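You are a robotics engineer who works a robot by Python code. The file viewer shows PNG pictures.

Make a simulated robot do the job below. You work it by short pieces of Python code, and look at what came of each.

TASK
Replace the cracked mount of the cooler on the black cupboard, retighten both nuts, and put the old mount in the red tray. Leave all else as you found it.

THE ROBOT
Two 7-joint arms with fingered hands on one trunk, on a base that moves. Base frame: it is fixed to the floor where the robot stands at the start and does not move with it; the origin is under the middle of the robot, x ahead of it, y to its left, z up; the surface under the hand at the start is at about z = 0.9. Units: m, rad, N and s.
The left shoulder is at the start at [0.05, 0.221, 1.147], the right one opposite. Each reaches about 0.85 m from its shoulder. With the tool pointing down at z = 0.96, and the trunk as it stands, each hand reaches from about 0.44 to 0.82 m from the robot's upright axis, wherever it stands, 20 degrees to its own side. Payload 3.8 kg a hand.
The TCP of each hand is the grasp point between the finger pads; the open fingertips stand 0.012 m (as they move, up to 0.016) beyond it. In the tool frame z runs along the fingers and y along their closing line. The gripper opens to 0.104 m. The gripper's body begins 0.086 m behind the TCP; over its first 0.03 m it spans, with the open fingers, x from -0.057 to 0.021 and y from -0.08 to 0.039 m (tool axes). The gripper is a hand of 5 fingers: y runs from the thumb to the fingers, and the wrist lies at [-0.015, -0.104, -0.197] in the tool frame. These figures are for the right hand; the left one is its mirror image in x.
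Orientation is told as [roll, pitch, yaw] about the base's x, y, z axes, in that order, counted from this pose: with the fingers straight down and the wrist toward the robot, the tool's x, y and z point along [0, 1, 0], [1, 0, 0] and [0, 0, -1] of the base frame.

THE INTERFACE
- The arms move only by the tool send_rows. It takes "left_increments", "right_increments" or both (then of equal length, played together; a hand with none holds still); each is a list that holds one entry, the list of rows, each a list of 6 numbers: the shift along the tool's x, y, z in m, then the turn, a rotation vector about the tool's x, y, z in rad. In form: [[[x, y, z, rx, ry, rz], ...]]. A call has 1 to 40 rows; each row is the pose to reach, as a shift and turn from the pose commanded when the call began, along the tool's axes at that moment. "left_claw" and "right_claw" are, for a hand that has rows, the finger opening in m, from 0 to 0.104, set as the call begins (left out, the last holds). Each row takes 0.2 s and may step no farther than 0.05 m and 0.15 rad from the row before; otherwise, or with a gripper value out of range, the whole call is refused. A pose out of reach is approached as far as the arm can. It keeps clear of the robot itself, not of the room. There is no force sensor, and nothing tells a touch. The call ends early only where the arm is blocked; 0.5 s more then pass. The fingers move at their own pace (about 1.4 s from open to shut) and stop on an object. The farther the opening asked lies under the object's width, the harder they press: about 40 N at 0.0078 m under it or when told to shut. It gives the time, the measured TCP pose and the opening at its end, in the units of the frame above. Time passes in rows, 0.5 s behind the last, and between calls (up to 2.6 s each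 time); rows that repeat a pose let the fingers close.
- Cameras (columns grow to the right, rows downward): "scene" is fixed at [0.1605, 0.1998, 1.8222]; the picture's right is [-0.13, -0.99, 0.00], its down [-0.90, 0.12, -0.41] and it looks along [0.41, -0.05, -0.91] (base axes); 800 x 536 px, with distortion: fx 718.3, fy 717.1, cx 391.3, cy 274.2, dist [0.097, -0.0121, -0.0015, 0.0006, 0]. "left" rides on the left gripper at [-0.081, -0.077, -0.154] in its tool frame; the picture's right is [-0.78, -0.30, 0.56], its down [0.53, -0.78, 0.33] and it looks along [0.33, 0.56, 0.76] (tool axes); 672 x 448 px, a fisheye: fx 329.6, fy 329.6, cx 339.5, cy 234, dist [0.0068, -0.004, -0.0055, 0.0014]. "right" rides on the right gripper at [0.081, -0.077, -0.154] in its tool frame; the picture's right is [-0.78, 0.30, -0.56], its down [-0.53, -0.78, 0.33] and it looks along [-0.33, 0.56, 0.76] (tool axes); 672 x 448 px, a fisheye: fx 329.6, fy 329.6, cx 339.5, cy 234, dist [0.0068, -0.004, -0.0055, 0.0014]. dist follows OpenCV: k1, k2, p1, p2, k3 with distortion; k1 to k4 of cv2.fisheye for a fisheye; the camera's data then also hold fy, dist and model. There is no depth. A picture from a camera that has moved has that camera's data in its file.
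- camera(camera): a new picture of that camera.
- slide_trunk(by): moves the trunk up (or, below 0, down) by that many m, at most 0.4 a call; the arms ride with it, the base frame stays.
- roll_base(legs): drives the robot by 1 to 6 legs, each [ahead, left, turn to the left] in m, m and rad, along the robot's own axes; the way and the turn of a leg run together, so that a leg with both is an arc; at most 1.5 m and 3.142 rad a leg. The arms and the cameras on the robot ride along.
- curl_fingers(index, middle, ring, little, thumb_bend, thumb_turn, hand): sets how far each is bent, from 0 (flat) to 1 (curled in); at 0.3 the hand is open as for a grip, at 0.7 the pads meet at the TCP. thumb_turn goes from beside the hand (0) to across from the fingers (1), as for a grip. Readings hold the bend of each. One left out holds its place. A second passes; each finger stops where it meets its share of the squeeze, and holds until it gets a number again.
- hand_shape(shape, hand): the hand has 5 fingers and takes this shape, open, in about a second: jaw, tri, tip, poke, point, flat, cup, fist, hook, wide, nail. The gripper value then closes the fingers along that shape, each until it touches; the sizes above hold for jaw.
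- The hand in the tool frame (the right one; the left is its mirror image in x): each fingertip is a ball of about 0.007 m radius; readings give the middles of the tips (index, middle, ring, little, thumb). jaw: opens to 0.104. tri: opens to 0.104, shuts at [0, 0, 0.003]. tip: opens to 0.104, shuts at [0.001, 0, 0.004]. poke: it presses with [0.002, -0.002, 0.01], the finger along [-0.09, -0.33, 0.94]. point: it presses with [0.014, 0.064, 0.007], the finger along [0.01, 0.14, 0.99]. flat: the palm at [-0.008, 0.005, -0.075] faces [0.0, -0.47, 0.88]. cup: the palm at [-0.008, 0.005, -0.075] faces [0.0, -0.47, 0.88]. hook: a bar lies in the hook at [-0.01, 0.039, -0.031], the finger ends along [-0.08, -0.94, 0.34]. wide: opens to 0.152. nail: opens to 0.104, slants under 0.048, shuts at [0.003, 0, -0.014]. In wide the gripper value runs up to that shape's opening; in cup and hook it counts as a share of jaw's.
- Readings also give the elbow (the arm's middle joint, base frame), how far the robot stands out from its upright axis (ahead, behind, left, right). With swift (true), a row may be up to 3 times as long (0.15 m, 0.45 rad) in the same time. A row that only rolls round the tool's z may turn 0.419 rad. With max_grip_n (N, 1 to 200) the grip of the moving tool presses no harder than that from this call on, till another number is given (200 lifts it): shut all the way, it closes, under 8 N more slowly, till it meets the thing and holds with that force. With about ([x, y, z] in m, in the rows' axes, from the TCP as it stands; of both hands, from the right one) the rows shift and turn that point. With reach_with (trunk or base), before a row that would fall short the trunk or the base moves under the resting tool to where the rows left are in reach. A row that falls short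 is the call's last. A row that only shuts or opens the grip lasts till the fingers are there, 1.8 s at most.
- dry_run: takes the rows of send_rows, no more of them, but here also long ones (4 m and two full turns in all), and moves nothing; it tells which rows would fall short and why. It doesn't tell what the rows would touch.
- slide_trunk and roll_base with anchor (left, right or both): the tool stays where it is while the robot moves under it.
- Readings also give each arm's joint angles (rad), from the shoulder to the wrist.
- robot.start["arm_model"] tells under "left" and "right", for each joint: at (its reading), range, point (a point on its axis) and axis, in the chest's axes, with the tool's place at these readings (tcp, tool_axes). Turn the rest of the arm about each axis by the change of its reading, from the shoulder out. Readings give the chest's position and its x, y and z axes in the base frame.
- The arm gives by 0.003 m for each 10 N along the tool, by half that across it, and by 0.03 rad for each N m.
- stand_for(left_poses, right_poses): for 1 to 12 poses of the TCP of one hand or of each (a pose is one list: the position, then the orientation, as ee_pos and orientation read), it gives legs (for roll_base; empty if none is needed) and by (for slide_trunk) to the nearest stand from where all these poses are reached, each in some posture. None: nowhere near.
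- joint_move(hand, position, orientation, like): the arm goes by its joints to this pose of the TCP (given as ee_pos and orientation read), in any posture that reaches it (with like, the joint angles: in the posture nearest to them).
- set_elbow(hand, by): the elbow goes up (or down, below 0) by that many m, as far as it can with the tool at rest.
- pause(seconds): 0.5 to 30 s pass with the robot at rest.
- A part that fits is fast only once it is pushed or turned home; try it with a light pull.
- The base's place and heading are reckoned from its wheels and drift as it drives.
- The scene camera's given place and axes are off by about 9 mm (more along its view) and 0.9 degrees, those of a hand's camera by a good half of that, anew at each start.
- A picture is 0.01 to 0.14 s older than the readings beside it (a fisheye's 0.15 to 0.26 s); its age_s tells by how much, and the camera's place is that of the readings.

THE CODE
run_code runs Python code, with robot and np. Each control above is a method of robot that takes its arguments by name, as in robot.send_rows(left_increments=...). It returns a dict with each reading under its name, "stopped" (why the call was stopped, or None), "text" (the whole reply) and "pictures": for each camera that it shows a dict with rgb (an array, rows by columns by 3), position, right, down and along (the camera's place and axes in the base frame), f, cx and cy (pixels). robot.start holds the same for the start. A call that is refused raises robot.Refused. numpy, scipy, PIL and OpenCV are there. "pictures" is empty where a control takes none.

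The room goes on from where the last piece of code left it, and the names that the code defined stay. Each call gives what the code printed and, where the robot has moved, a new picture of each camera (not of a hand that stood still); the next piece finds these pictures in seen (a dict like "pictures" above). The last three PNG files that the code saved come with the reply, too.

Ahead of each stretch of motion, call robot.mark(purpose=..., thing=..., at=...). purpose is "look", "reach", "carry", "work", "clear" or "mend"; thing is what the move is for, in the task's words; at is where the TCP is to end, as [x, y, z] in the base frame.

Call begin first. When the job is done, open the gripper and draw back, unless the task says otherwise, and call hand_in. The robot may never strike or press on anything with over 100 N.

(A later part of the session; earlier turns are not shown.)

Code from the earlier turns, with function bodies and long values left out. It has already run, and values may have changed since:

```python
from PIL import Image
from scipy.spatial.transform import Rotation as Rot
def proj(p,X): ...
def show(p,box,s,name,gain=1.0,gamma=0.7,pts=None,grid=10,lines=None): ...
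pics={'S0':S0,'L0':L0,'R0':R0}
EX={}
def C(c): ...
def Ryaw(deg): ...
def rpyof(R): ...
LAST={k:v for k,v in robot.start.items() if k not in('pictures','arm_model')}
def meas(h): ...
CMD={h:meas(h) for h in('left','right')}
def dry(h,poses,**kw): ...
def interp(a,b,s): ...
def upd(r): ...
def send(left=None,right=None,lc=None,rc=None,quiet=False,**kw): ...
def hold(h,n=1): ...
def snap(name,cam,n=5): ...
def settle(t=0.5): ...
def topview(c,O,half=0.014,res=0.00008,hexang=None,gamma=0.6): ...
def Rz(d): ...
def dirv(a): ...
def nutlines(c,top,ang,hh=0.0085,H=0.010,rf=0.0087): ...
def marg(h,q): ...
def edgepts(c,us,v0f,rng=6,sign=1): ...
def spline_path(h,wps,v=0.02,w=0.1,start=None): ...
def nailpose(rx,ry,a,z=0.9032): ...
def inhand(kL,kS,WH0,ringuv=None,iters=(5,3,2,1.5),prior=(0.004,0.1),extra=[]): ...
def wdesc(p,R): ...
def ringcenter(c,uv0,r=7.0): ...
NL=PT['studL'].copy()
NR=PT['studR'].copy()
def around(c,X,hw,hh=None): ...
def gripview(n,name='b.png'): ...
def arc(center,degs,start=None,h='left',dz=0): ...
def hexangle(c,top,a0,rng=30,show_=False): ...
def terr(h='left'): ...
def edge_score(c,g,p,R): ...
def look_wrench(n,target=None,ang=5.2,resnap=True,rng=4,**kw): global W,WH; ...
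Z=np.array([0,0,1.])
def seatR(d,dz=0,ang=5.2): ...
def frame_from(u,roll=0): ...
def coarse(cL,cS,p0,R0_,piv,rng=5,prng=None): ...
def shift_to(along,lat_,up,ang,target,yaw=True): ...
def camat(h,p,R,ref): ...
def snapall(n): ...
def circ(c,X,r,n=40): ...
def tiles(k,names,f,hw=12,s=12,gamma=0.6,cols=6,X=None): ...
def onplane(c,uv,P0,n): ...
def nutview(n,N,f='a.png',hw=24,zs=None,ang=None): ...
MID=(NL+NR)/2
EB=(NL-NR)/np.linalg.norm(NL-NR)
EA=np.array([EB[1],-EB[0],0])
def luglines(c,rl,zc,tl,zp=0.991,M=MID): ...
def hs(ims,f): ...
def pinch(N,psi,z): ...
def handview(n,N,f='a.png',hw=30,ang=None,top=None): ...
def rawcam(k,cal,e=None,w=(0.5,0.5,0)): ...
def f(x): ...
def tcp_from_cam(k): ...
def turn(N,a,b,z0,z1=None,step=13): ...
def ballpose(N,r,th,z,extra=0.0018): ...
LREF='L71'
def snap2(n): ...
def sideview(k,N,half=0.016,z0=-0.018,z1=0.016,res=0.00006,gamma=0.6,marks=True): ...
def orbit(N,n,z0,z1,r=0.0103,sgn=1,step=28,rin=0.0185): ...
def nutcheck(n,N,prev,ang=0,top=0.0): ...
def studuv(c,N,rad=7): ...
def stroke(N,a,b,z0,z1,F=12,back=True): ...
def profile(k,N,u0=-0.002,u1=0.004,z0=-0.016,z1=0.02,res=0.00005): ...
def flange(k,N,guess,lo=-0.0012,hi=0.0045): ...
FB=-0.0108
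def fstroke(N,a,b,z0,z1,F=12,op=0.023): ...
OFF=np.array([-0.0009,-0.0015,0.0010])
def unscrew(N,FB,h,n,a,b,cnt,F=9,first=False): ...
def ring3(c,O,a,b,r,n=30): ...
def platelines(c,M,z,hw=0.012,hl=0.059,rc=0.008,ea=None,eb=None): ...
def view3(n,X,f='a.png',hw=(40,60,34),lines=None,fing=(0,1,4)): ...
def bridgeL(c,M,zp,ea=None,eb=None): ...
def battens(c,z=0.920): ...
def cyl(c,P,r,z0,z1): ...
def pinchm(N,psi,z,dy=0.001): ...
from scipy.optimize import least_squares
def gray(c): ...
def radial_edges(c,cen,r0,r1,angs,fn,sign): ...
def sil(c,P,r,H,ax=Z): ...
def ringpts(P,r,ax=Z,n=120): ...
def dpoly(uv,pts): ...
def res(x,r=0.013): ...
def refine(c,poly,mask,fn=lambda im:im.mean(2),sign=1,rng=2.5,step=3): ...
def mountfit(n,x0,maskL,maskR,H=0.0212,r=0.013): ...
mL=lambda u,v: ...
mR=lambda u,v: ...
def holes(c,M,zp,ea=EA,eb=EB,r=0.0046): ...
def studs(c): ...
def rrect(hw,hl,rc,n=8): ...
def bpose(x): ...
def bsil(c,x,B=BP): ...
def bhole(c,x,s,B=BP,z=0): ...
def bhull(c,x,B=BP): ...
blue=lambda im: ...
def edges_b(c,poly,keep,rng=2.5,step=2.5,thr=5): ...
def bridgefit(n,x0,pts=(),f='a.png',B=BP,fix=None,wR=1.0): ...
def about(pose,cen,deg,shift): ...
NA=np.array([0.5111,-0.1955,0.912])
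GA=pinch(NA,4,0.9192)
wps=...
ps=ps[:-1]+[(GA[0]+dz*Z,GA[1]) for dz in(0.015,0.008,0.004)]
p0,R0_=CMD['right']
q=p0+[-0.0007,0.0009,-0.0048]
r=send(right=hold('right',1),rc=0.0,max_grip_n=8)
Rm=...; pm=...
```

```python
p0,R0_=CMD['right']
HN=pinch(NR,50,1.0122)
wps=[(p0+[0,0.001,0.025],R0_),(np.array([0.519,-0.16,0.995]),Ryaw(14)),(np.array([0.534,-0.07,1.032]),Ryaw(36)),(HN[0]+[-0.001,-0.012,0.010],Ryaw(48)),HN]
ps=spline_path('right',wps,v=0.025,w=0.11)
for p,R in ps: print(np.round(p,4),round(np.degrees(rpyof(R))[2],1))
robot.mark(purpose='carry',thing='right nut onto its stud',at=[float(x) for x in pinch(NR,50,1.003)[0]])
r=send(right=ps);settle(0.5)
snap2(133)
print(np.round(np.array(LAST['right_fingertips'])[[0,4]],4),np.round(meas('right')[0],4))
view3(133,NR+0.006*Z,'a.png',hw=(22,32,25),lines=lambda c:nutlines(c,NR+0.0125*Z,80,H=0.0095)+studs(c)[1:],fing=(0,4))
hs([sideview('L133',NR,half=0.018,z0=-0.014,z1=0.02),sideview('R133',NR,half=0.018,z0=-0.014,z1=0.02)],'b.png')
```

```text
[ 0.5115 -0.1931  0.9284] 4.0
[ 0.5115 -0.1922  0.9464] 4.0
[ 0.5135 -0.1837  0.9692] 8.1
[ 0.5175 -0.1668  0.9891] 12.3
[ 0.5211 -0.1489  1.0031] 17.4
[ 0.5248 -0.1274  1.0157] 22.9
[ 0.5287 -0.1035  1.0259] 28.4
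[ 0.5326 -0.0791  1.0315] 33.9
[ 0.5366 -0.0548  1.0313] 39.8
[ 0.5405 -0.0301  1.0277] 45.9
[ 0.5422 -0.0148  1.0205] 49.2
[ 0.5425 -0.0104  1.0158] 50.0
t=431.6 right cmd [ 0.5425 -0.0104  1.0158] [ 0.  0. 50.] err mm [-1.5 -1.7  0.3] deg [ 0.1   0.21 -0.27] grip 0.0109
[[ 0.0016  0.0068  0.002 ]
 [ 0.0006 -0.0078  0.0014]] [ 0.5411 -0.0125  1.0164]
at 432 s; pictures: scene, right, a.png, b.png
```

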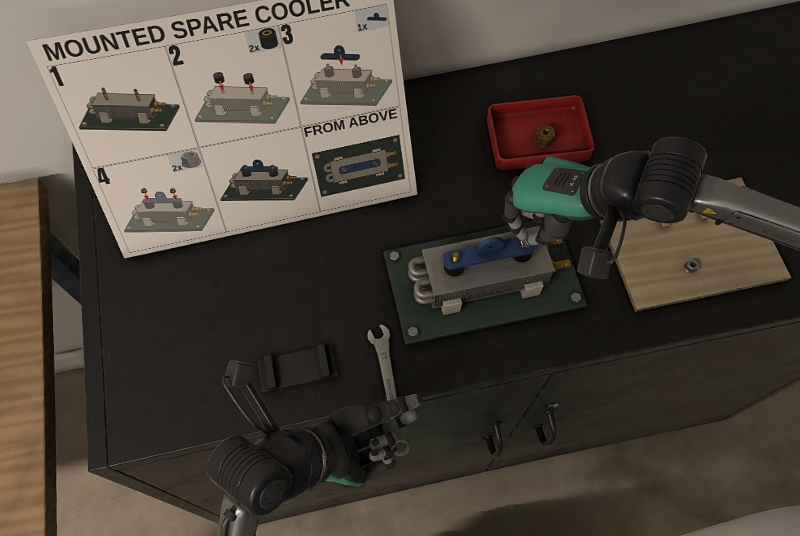

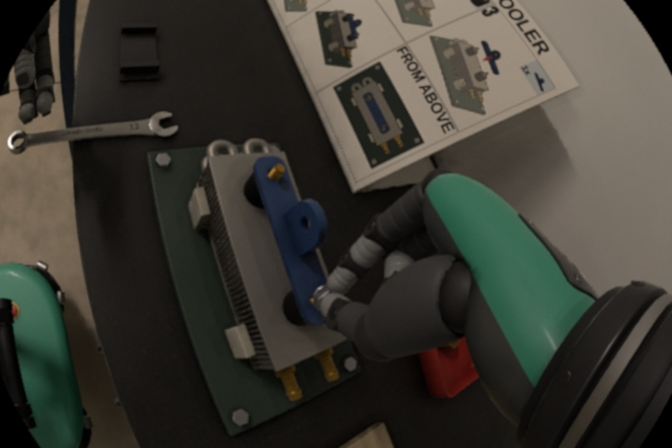

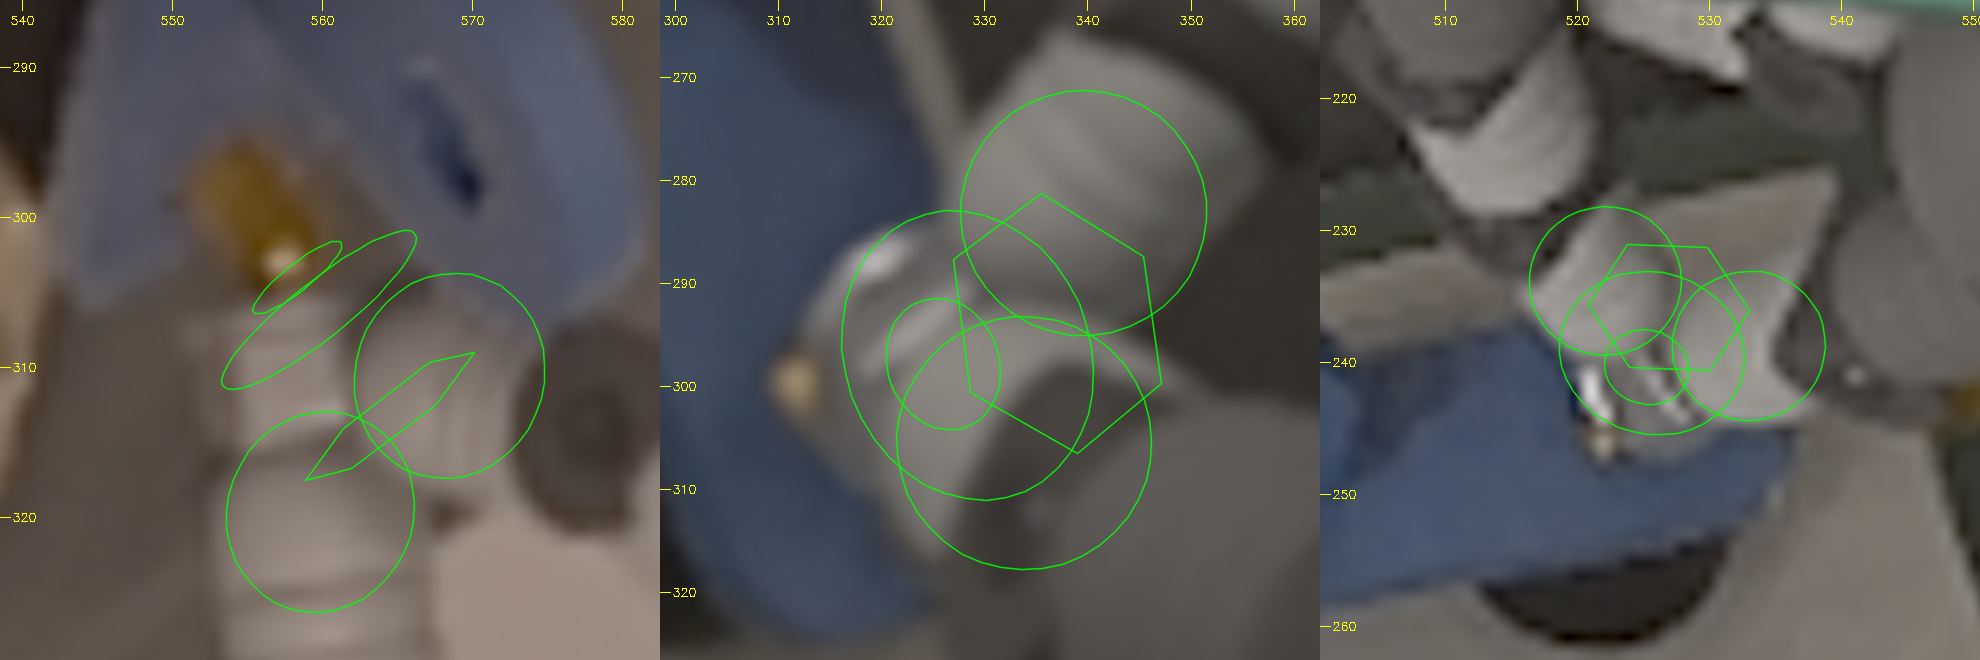

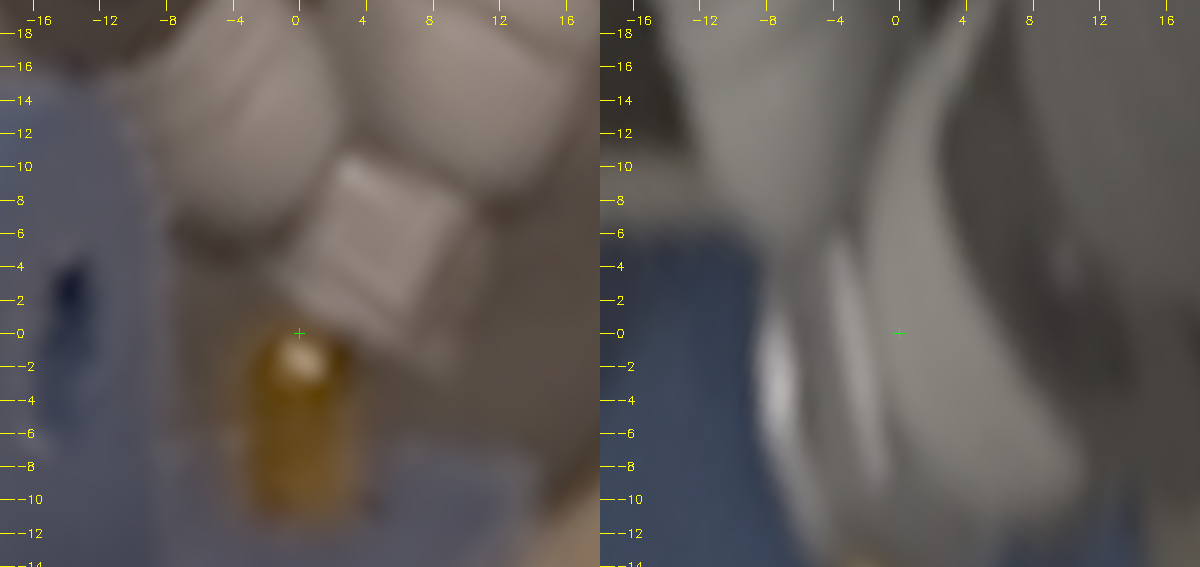

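```python
snap('L133','left',14)
for k in('position','right','down','along'): pics['L133'][k]=pics[LREF][k]
EX['L133']=EX[LREF]
snap('S133','scene',10)
ims=[]
for k,hw in(('L133',17),('R133',26),('S133',14)):
    c=C(k);ims.append(show(c,around(c,NR+0.004*Z+[-0.002,-0.001,0],hw),330/hw,None,gamma=0.7,gain=1.4,grid=5))
hs(ims,'a.png')
Image.fromarray(sideview('L133',NR,half=0.022,z0=-0.014,z1=0.026,res=0.00005,gamma=0.55)).save('b.png')
print(LAST['right_fingertips'],LAST['right_grip_width'],LAST['right_bend'])
for k in('L133','R133','S133'):
    v=NR-C(k)['position'];print(k,np.round(v/np.linalg.norm(v),2),np.linalg.norm(v))
```

```text
[[0.0016, 0.0068, 0.002], [-0.0093, -0.0027, -0.0593], [-0.0268, -0.0042, -0.066], [-0.0365, -0.0051, -0.0711], [0.0006, -0.0078, 0.0014]] 0.0109 [0.71, 1.0, 1.0, 1.0, 0.67, 1.0]
L133 [ 0.41 -0.88 -0.24] 0.3732461143472066
R133 [ 0.55  0.05 -0.83] 0.20319078724522727
S133 [ 0.42 -0.23 -0.88] 0.9240988031337392
at 432 s; pictures: a.png, b.png
```

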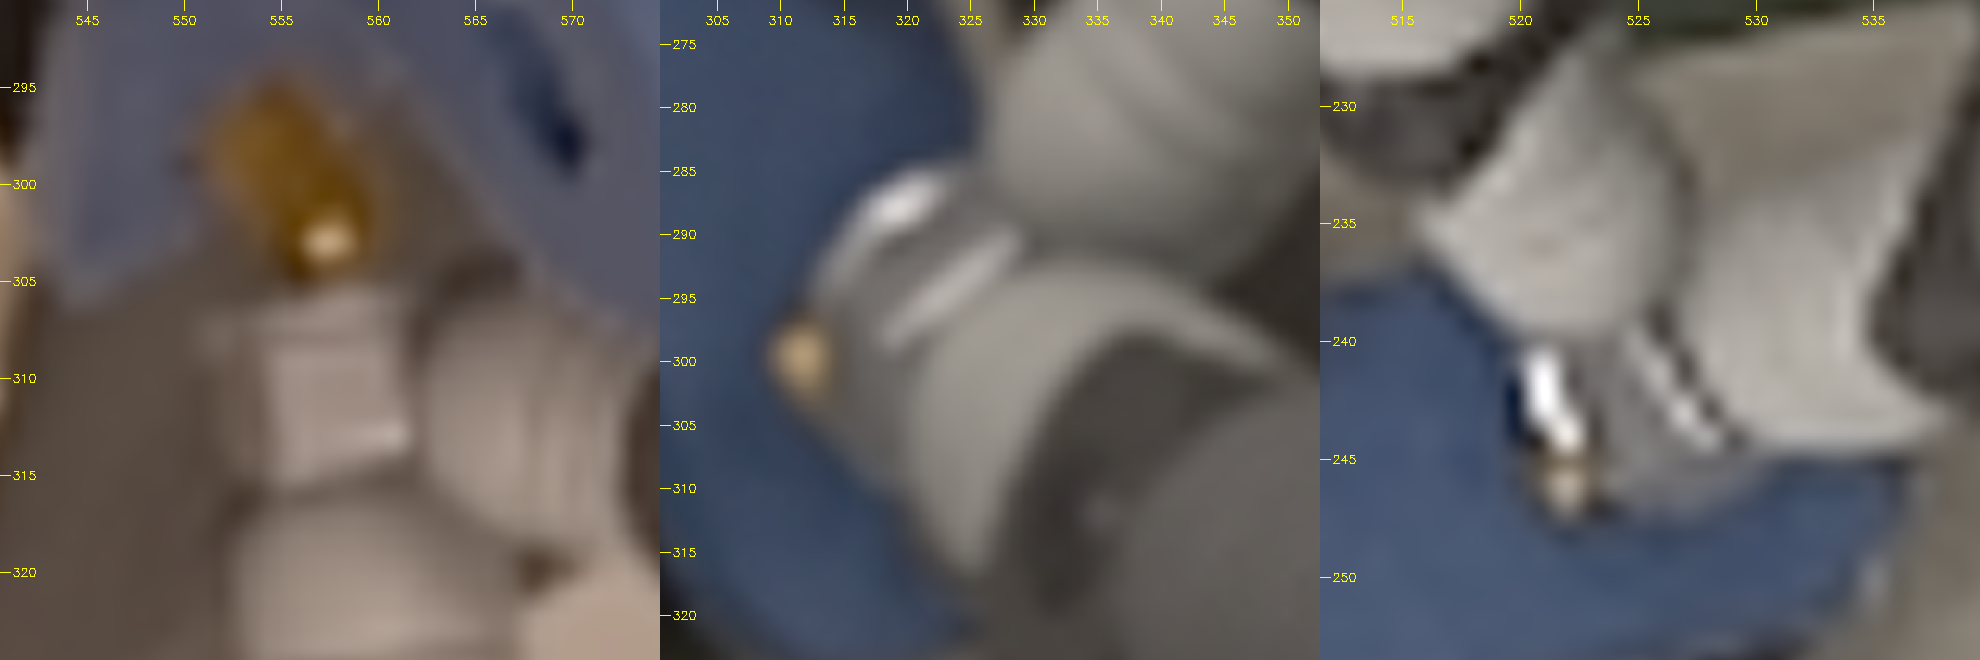

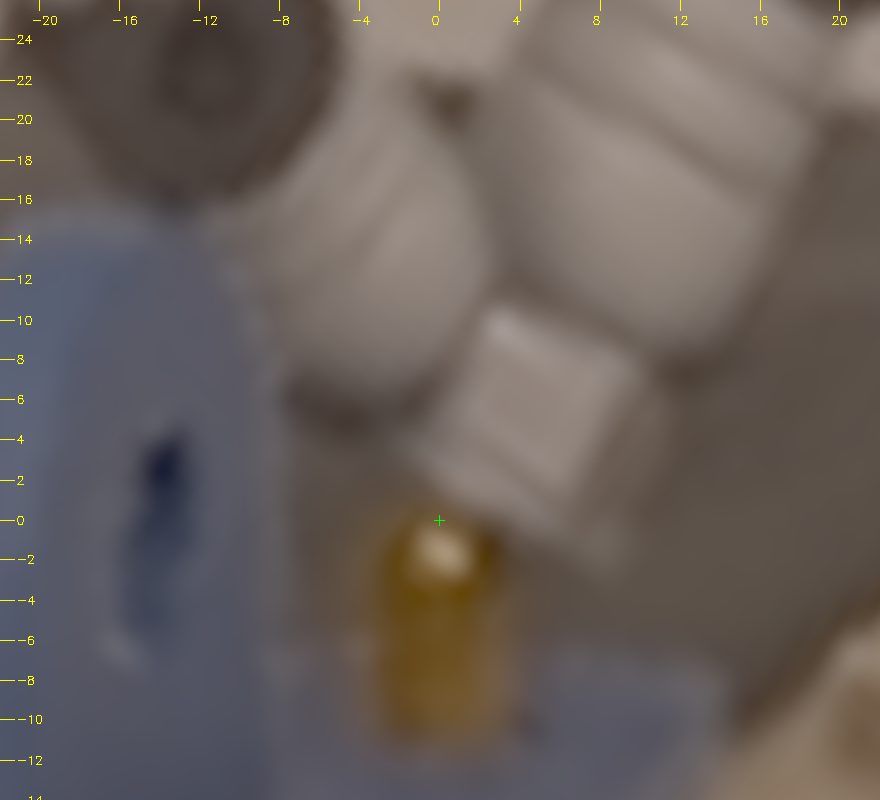

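```python
def svpt(k,N,u,z):
    c=C(k);v=N-c['position'];v[2]=0;v/=np.linalg.norm(v);e=np.array([v[1],-v[0],0]);return proj(c,N+u*1e-3*e+z*1e-3*Z)[0]
NH=0.0092;FH=0.0015
def npose(x): return x[:3],Rot.from_rotvec(np.radians([x[3],x[4],0])).as_matrix()@Rz(x[5])
def ncorner(x,a,h,r=0.0073): p,R=npose(x);return p+R@np.array([r*np.cos(np.radians(a)),r*np.sin(np.radians(a)),h])
def nmodel(c,x):
    p,R=npose(x);L=[]
    for h in(NH,0.002): L.append(proj(c,np.array([ncorner(x,30+60*i,h) for i in range(7)])))
    for i in range(6): L.append(proj(c,np.array([ncorner(x,30+60*i,h) for h in(0.002,NH)])))
    L.append(ring3(c,p,R[:,0],R[:,1],0.0085));L.append(ring3(c,p+R[:,2]*NH,R[:,0],R[:,1],0.004))
    return L
def nflange(c,x):
    p,R=npose(x);return np.r_[ring3(c,p,R[:,0],R[:,1],0.0085,60),ring3(c,p+FH*R[:,2],R[:,0],R[:,1],0.0085,60)]
cL,cR,cS=C('L133'),C('R133'),C('S133');pm,Rm=pics['R133']['meas'];tp=np.array(pics['R133']['tips'])
def seg(P,A,B):
    d=(B-A)/np.linalg.norm(B-A);n=np.array([d[1],-d[0]]);return (P-A)@n
def res(x,prior=True):
    r=[]
    for (u,z),(a,h) in(((2.8,10.9),(30,NH)),((9.7,8.2),(90,NH)),((6.2,1.9),(90,0.002)),((0.0,5.0),(30,0.002))):
        r+=list(0.8*(proj(cL,ncorner(x,a,h))[0]-svpt('L133',NR,u,z)))
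    r+=list(dpoly(nflange(cL,x),np.array([svpt('L133',NR,*q) for q in((9.4,-2.0),(8,-2.6),(5,-0.9),(1,1.2),(-1.2,2.8))])))
    r+=list(dpoly(nflange(cR,x),np.array([(324,284.3),(320,285),(316,288.3),(313,294),(315,305),(319,310)])))
    A,B=proj(cR,np.array([ncorner(x,30,NH-0.0003,0.0071),ncorner(x,90,NH-0.0003,0.0071)]));r+=list(0.7*seg(np.array([(319,298.3),(328,290.7)]),A,B))
    r+=list(0.7*dpoly(nflange(cS,x),np.array([(520,241.5),(524,247),(528,247),(530.7,245)])))
    p,R=npose(x);T=R.T@(pm+Rm@tp[4]-p);I=R.T@(pm+Rm@tp[0]-p)
    if prior: r+=[T[0]/0.0015,T[1]/0.0015,(T[2]-NH-0.0052)/0.0015,(I[0]-0.0125)/0.0015]
    return np.array(r)
x=np.r_[NR+0.002*dirv(230)+0.0012*Z,28*np.cos(np.radians(-40)),28*np.sin(np.radians(-40)),50]
sc=np.array([1e-3]*3+[3.]*3)
for pr in(False,True):
    s=least_squares(lambda d:res(x+d*sc,pr),np.zeros(6),loss='soft_l1',f_scale=0.7);xn=x+s.x*sc;p,R=npose(xn)
    print(np.round((p-NR)*1e3,1),np.round(xn[3:],1),'axis',np.round(R[:,2],2),'rms',np.round(np.std(s.fun),2),'T',np.round(R.T@(pm+Rm@tp[4]-p)*1e3,1),'I',np.round(R.T@(pm+Rm@tp[0]-p)*1e3,1))
    print(np.round(np.sqrt(np.diag(np.linalg.inv(s.jac.T@s.jac)))*0.6*[1,1,1,3,3,3],2))
ims=[]
for k,hw in(('L133',17),('R133',26),('S133',14)):
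    c=C(k);ims.append(show(c,around(c,NR+0.004*Z+[-0.002,-0.001,0],hw),330/hw,None,gamma=0.7,gain=1.4,grid=5,lines=nmodel(c,xn)))
hs(ims,'a.png')
c=cR;show(c,(240,140,350,340),5,'b.png',lines=[ring3(c,NL,EA,EB,0.004),ring3(c,NL-0.0098*Z,EA,EB,0.004),ring3(c,NR-0.0098*Z,EA,EB,0.004),platelines(c,MID,0.991,hl=0.06)])
```

```text
[-1.3  0.4  1.8] [ 24.8 -19.7  60.8] axis [-0.33 -0.41  0.85] rms 0.27 T [-0.2 -0.5 14.7] I [11.9 -1.9  6.6]
[0.3  0.23 0.32 2.11 2.81 4.03]
[-1.3  0.3  1.8] [ 25.1 -19.6  60.3] axis [-0.32 -0.42  0.85] rms 0.27 T [-0.1 -0.4 14.7] I [11.9 -1.8  6.5]
[0.3  0.22 0.31 1.91 2.39 3.76]
at 432 s; pictures: a.png, b.png
```

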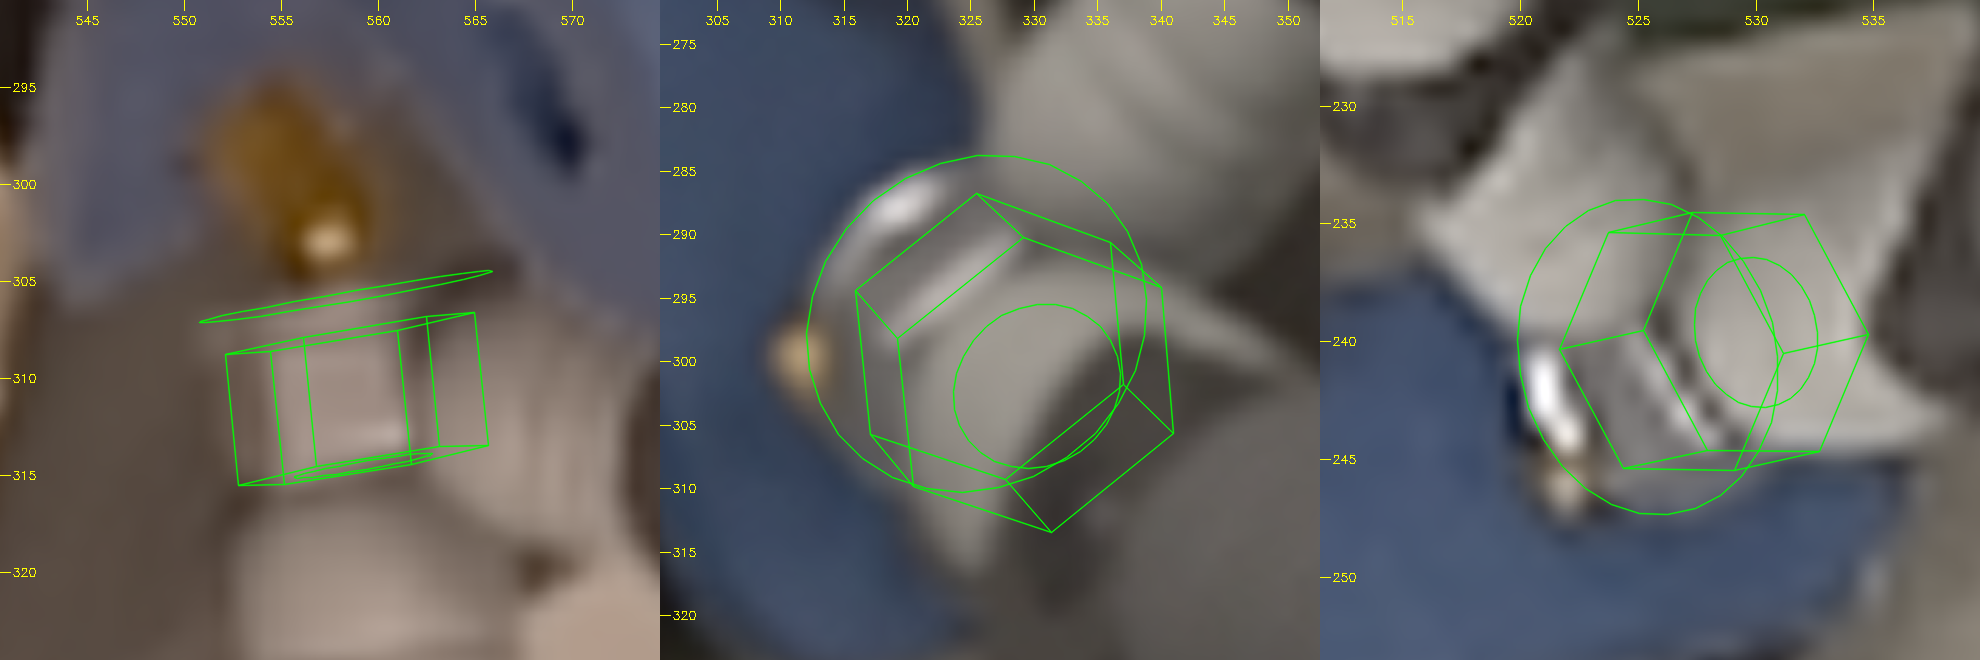

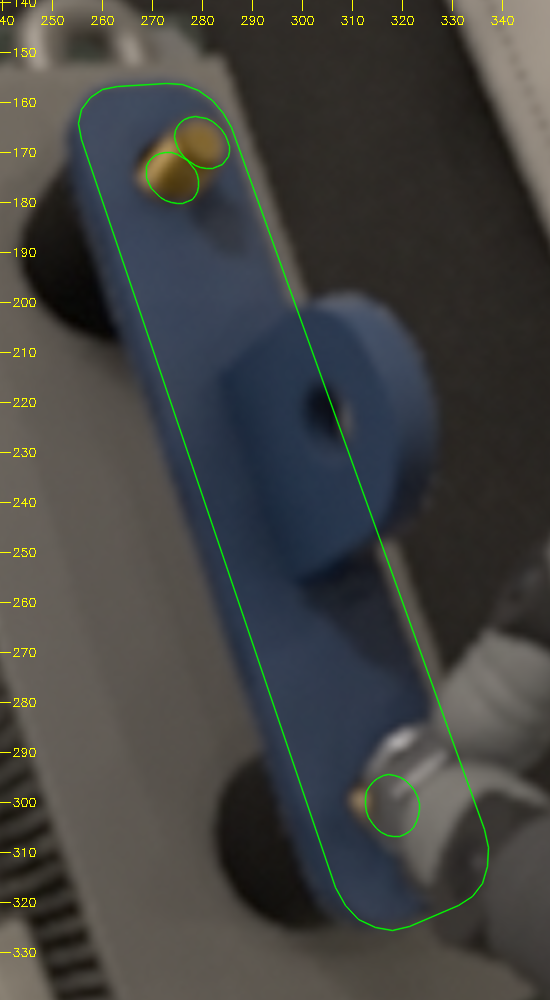

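```python
pn,Rn=npose(xn);ax=Rn[:,2];rv=np.cross(ax,Z);ang=np.arcsin(np.linalg.norm(rv));rv=rv/np.linalg.norm(rv)*ang
err=meas('right')[0]-CMD['right'][0];P0=CMD['right'];cen=pn-err
def rotabout(P0,cen,rv,shift):
    Q=Rot.from_rotvec(rv).as_matrix();return cen+Q@(P0[0]-cen)+shift,Q@P0[1]
ss=[0.03,0.11,0.22,0.35,0.48,0.61,0.74,0.86,0.95,1.0]
ps=[rotabout(P0,cen,rv*s,np.array([0.0009,-0.0003,0])*s+Z*0.0008*np.sin(np.pi*s)) for s in ss]
print(np.degrees(ang),np.round(ps[-1][0],4),np.round(np.degrees(rpyof(ps[-1][1])),1))
print(dry('right',ps)['text'])
print(np.round(LAST['right_joint angles'],2),LAST['right_elbow'])
am=robot.start['arm_model']['right'];print([j['range'] for j in am['joints']] if isinstance(am,dict) and 'joints' in am else am)
R_=ps[-1][1];print('wrist',ps[-1][0]+R_@np.array([-0.015,-0.104,-0.197]),'cam',ps[-1][0]+R_@np.array([0.081,-0.077,-0.154]),'knuckles',ps[-1][0]+R_@np.array([0.02,0.06,-0.06]))
```

```text
31.873460013737617 [ 0.5479 -0.0049  1.0137] [-1.3 31.8 49.6]
right hand would fall short: row 7, 8, 9, 10 (row 7: joint 7 at its end (1 is at the shoulder); short by 0.003 m and 0.052 rad; another posture of the arm reaches the last pose; with reach_with the robot looks for a place from which the rows are in reach)
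right fingertips at the last pose, as now bent (base frame): [[0.548, -0.002, 1.01], [0.572, 0.01, 1.066], [0.586, 0.001, 1.074], [0.595, -0.004, 1.079], [0.542, -0.013, 1.018]]
[ 1.84  0.64 -1.54  1.7  -1.58  1.03 -2.92] [0.301, -0.3708, 1.1827]
{'at': [1.87972, 0.68434, -1.00793, 1.86017, -1.86611, 1.89665, -2.11883], 'range': [[-1.15192, 2.96706], [-0.40143, 2.56563], [-2.56563, 2.56563], [0.03491, 2.51327], [-2.86234, 2.86234], [-2.00713, 2.00713], [-3.00197, 3.00197]], 'point': [[0.0397, -0.1521, 0.0002], [0.0397, -0.2211, 0.0002], [0.1043, -0.2765, 0.0209], [0.2655, -0.3864, 0.0889], [0.3021, -0.3139, 0.1617], [0.3293, -0.1336, 0.2901], [0.3682, -0.1336, 0.2512]], 'axis': [[0.0, -1.0, 0.0], [0.3042, 0.0, -0.9526], [0.7381, -0.6322, 0.2357], [-0.5786, -0.4134, 0.703], [0.122, 0.8084, 0.5758], [-0.603, 0.5212, -0.604], [0.7078, 0.0004, -0.7064]], 'slides': [False, False, False, False, False, False, False], 'tcp': [0.4604, -0.1185, 0.1094], 'tool_axes': [[-0.0002, 1.0, 0.0004], [0.9901, 0.0001, 0.1402], [0.1402, 0.0005, -0.9901]]}
wrist [5.66113586e-01 3.24164035e-04 1.23619523e+00] cam [0.49315336 0.06117427 1.18358278] knuckles [0.58496816 0.071728   1.03263689]
at 432 s; pictures: scene
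```

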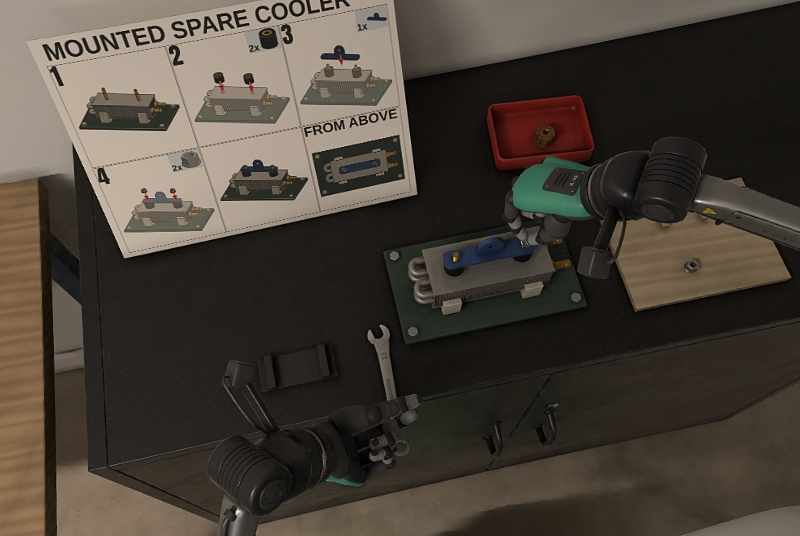

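```python
def lvl(dpsi,ss):
    out=[]
    for s in ss:
        Q=Rz(dpsi*s)@Rot.from_rotvec(rv*s).as_matrix()
        out.append((cen+Q@(P0[0]-cen)+np.array([0.0009,-0.0003,0])*s+Z*0.0008*np.sin(np.pi*s),Q@P0[1]))
    return out
ss=[0.02,0.08,0.17,0.27,0.38,0.49,0.60,0.71,0.81,0.90,0.97,1.0]
for dpsi in(-15,-25,-35,-45):
    ps=lvl(dpsi,ss);print(dpsi,np.round(np.degrees(rpyof(ps[-1][1])),1),dry('right',ps)['text'].split('\n')[0])
```

```text
-15 [-1.3 31.8 34.6] every row is in reach
-25 [-1.3 31.8 24.6] every row is in reach
-35 [-1.3 31.8 14.6] every row is in reach
-45 [-1.3 31.8  4.6] every row is in reach
at 432 s; pictures: scene
```

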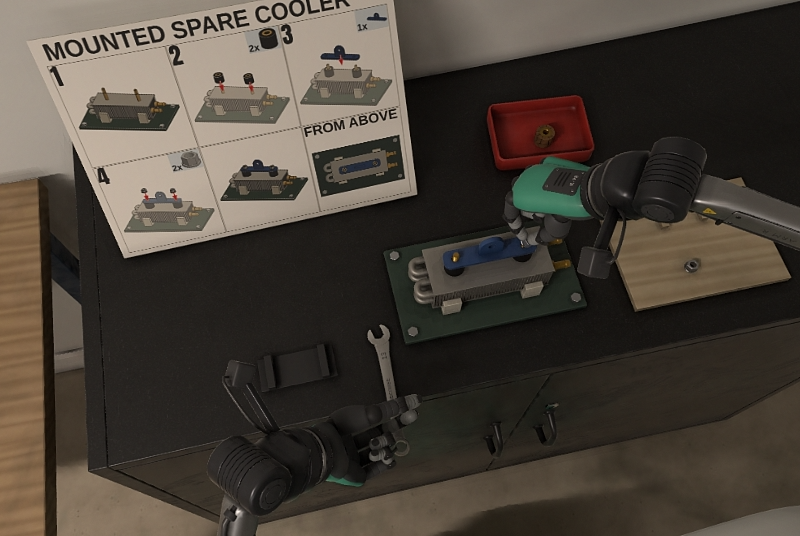

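```python
ps=lvl(-25,ss)
ps=[(p+Z*(0.0007*np.sin(np.pi*s)+0.0004*s),R) for (p,R),s in zip(ps,ss)]
robot.mark(purpose='mend',thing='right nut, levelled over its stud',at=[float(x) for x in ps[-1][0]])
r=send(right=ps);settle(0.5)
snap2(134)
print(np.round(np.array(LAST['right_fingertips'])[[0,4]],4),np.round(meas('right')[0],4))
pm2,Rm2=meas('right');pn2=pm2+Rm2@Rm.T@(pn-pm);print('nut predicted',np.round((pn2-NR)*1e3,1))
xn2=np.r_[pn2,0,0,35]
ims=[]
for k,hw in(('L134',17),('R134',26),('S134',14)):
    c=C(k);ims.append(show(c,around(c,NR+0.004*Z,hw),330/hw,None,gamma=0.7,gain=1.4,grid=5,lines=nmodel(c,xn2)))
hs(ims,'a.png')
Image.fromarray(sideview('L134',NR,half=0.022,z0=-0.014,z1=0.026,res=0.00005,gamma=0.55)).save('b.png')
```

```text
t=434.8 right cmd [ 0.5494 -0.0077  1.0141] [-1.3 31.8 24.6] err mm [-2.1 -2.2  1. ] deg [ 0.01 -0.3   0.14] grip 0.0109
[[ 0.0026  0.0061  0.002 ]
 [ 0.0006 -0.0078  0.0014]] [ 0.5476 -0.0098  1.0153]
nut predicted [-0.8 -0.   2.7]
at 435 s; pictures: scene, right, a.png, b.png
```

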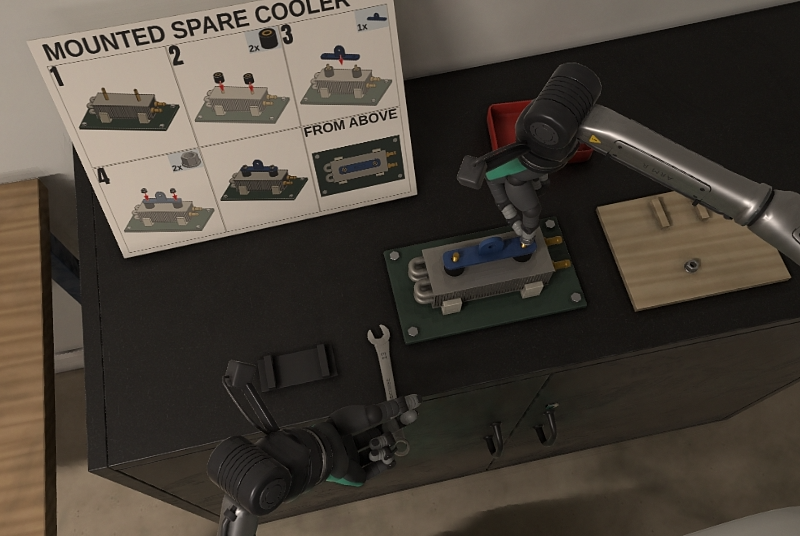

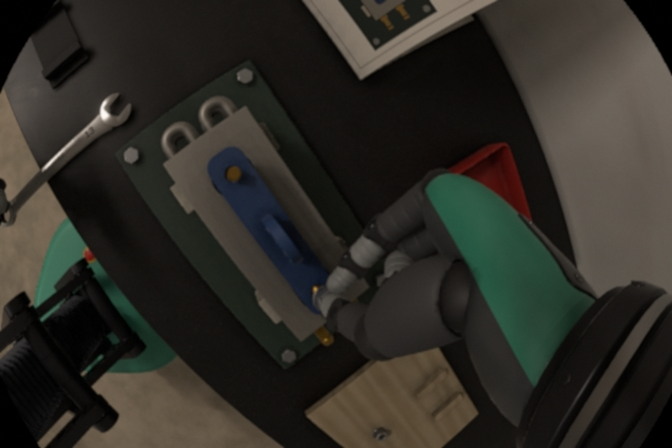

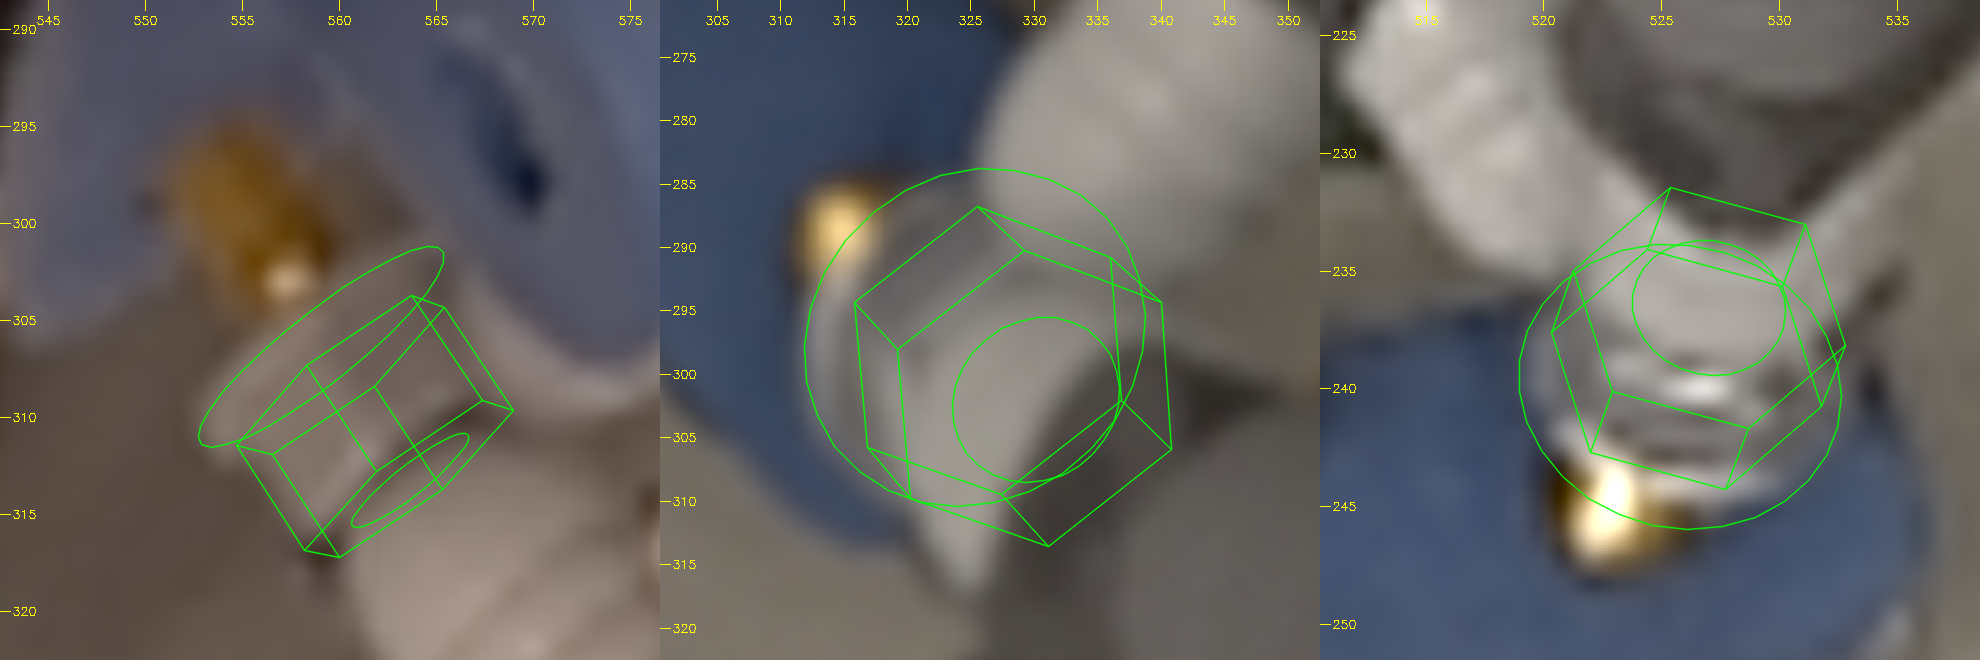

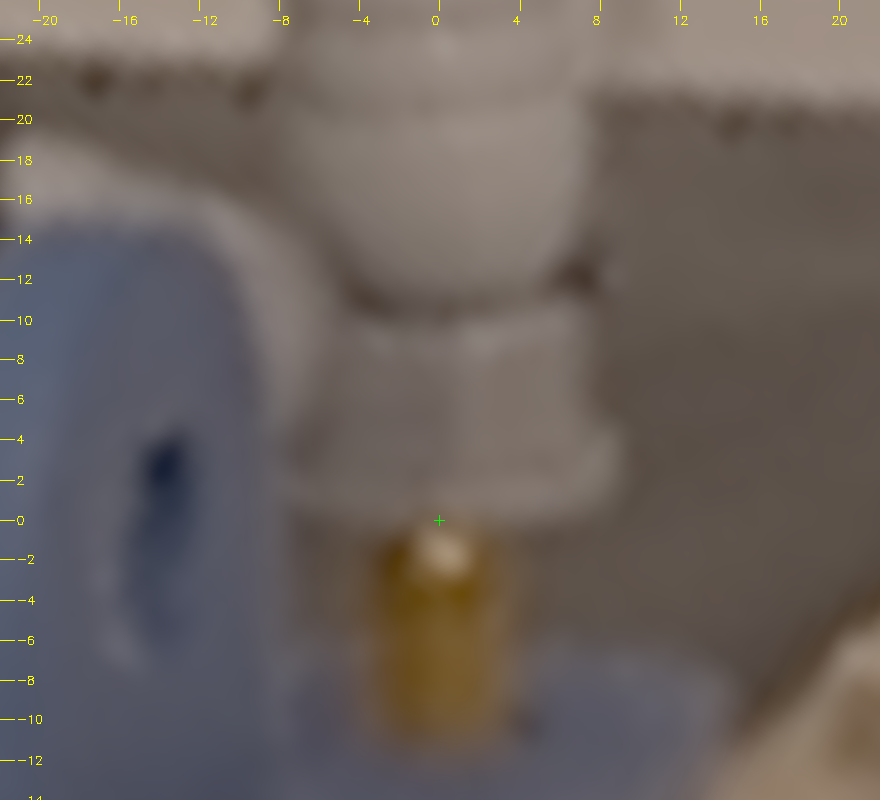

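```python
p0,R0_=CMD['right']
robot.mark(purpose='carry',thing='right nut onto its stud',at=[float(x) for x in p0-0.007*Z])
r=send(right=[(p0+np.array([0.0006,0.0001,0])+dz*Z,R0_) for dz in(-0.001,-0.0025,-0.004,-0.0055,-0.0065)]);settle(0.5)
snap2(135)
print(np.round(np.array(LAST['right_fingertips'])[[0,4]],4),np.round((meas('right')[0]-CMD['right'][0])*1e3,1))
pm2,Rm2=meas('right');pn2=pm2+Rm2@Rm.T@(pn-pm);print('nut predicted',np.round((pn2-NR)*1e3,1))
xn2=np.r_[pn2,0,0,35]
ims=[]
for k,hw in(('L135',17),('R135',26),('S135',14)):
    c=C(k);ims.append(show(c,around(c,NR+0.002*Z,hw),330/hw,None,gamma=0.7,gain=1.4,grid=5,lines=nmodel(c,xn2)))
hs(ims,'a.png')
hs([sideview(k,NR,half=0.018,z0=-0.016,z1=0.02,res=0.00006,gamma=0.55) for k in('L135','L83','L82')],'b.png')
```

```text
t=436.8 right cmd [ 0.55   -0.0076  1.0076] [-1.3 31.8 24.6] err mm [-0.3 -1.6  2.2] deg [0.04 0.22 0.16] grip 0.0109
[[ 0.002   0.0051  0.0029]
 [-0.0007 -0.0069  0.0001]] [-0.2 -1.1  2.5]
nut predicted [ 1.3  1.1 -2.4]
at 437 s; pictures: scene, right, a.png, b.png
```

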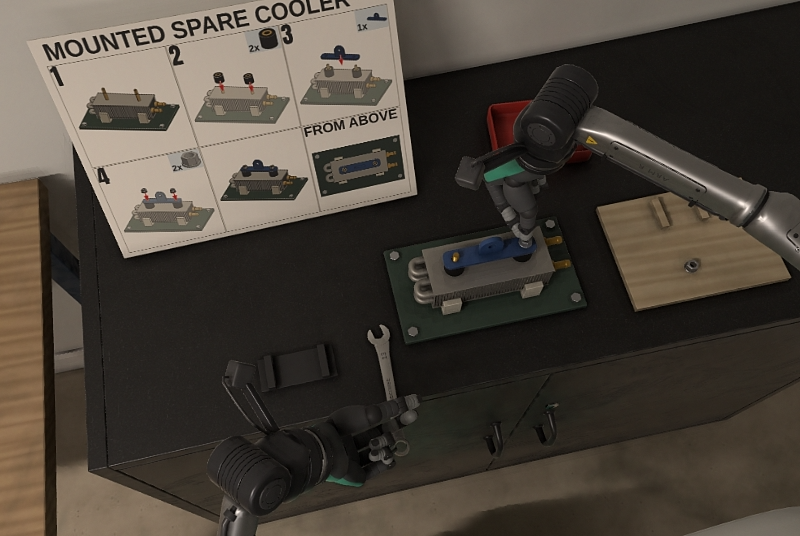

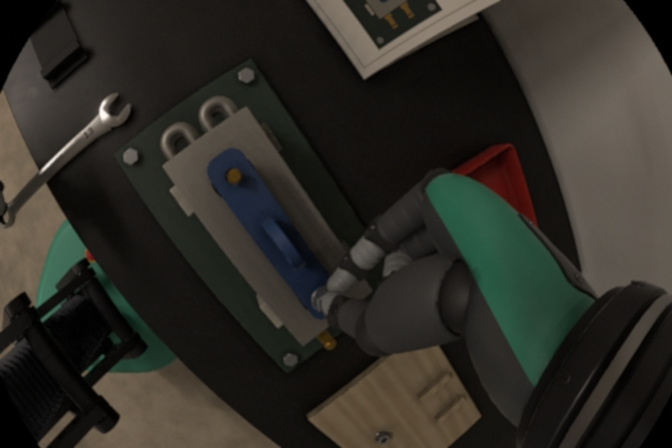

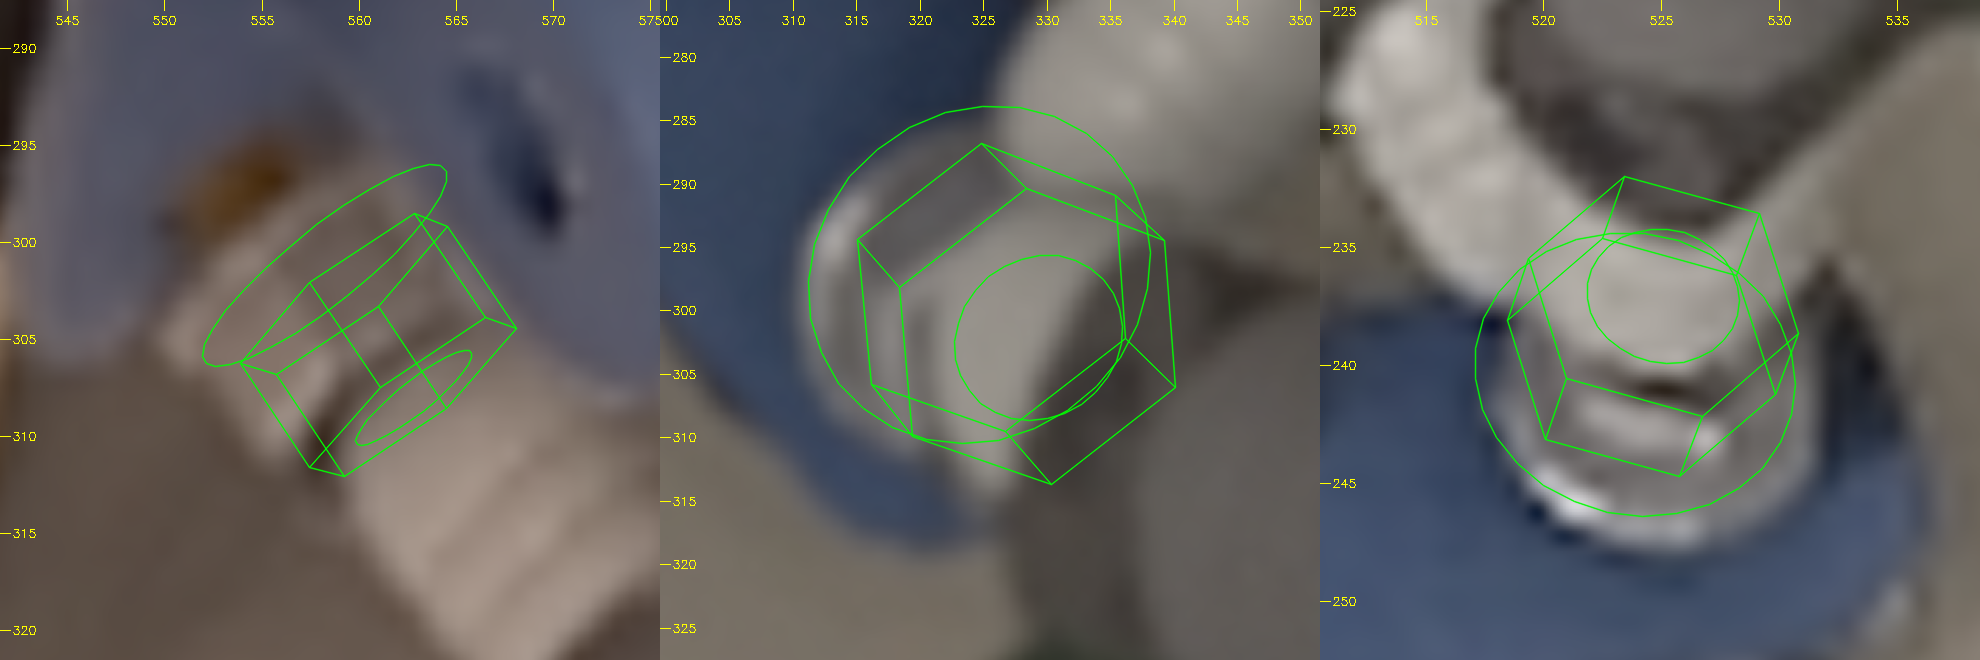

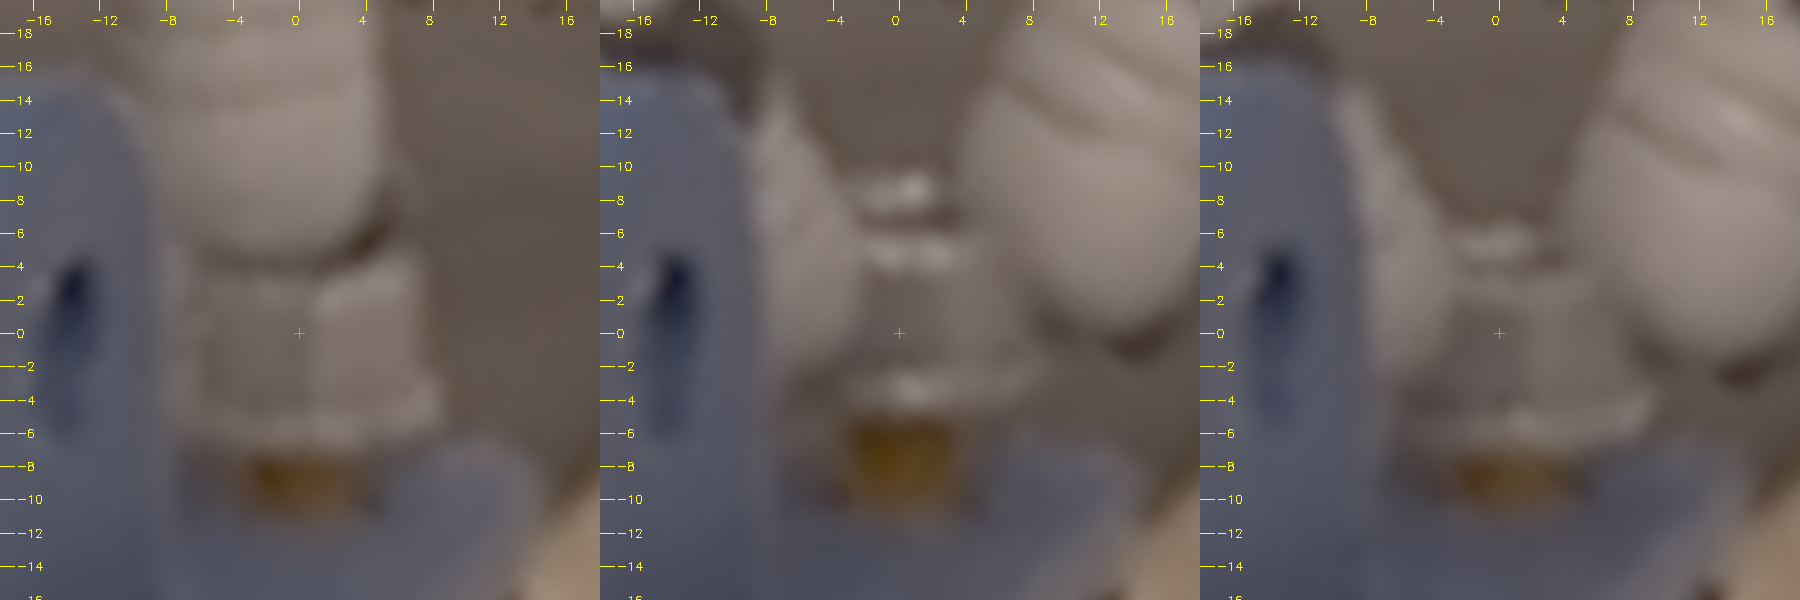

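```python
P0=CMD['right'];P1=pinch(NR,42,1.0045);P2=pinch(NR,42,0.9998)
ss=[0.04,0.15,0.3,0.46,0.62,0.77,0.9,0.98]
ps=hold('right',1)+[(interp(P0,P1,s)[0]+Z*0.002*np.sin(np.pi*s),interp(P0,P1,s)[1]) for s in ss]+[pinch(NR,42,1.002),P2]
for p,R in ps: 
    print(np.round((p+OFF+R@np.array([0,0.019,0.0036])-NR)*1e3,1),np.round((p+OFF+R@np.array([0,-0.020,0.003])-NR)*1e3,1))
robot.mark(purpose='reach',thing='right nut',at=[float(x) for x in P2[0]])
r=send(right=ps,rc=0.024);settle(0.5)
snap2(136)
hR_=flange('L136',NR,-0.007,lo=-0.003,hi=0.003);print('rise',(hR_-FB)*1e3)
hs([sideview(k,NR,half=0.018,z0=-0.016,z1=0.02,res=0.00006,gamma=0.55) for k in('L136',)]+[topview(C('R136'),NR+0.0035*Z,half=0.021,res=0.00007),topview(C('S136'),NR+0.0035*Z,half=0.021,res=0.00007)],'b.png')
```

```text
[20.7  8.7 -5.2] [-9.1 -4.9 15.9]
[20.6  8.9 -4.6] [-9.5 -5.4 15.8]
[20.2  9.5 -3. ] [-10.4  -6.5  15.3]
[19.5 10.2 -0.9] [-11.5  -7.9  14.5]
[18.6 10.9  1. ] [-12.5  -9.3  13.2]
[17.5 11.6  2.5] [-13.3 -10.6  11.3]
[16.4 12.1  3.6] [-14.  -11.8   9.2]
[15.3 12.5  4.3] [-14.4 -12.7   7.1]
[14.5 12.7  4.7] [-14.6 -13.2   5.7]
[14.3 12.8  2.3] [-14.6 -13.3   2.9]
[14.3 12.8  0.1] [-14.6 -13.3   0.7]
t=440.6 right cmd [ 0.5425 -0.0104  1.0034] [ 0.  0. 42.] err mm [-0.8 -2.2  2. ] deg [-0.04  0.04 -0.  ] grip 0.0255
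rise 3.800000000000258
at 441 s; pictures: scene, right, b.png
```

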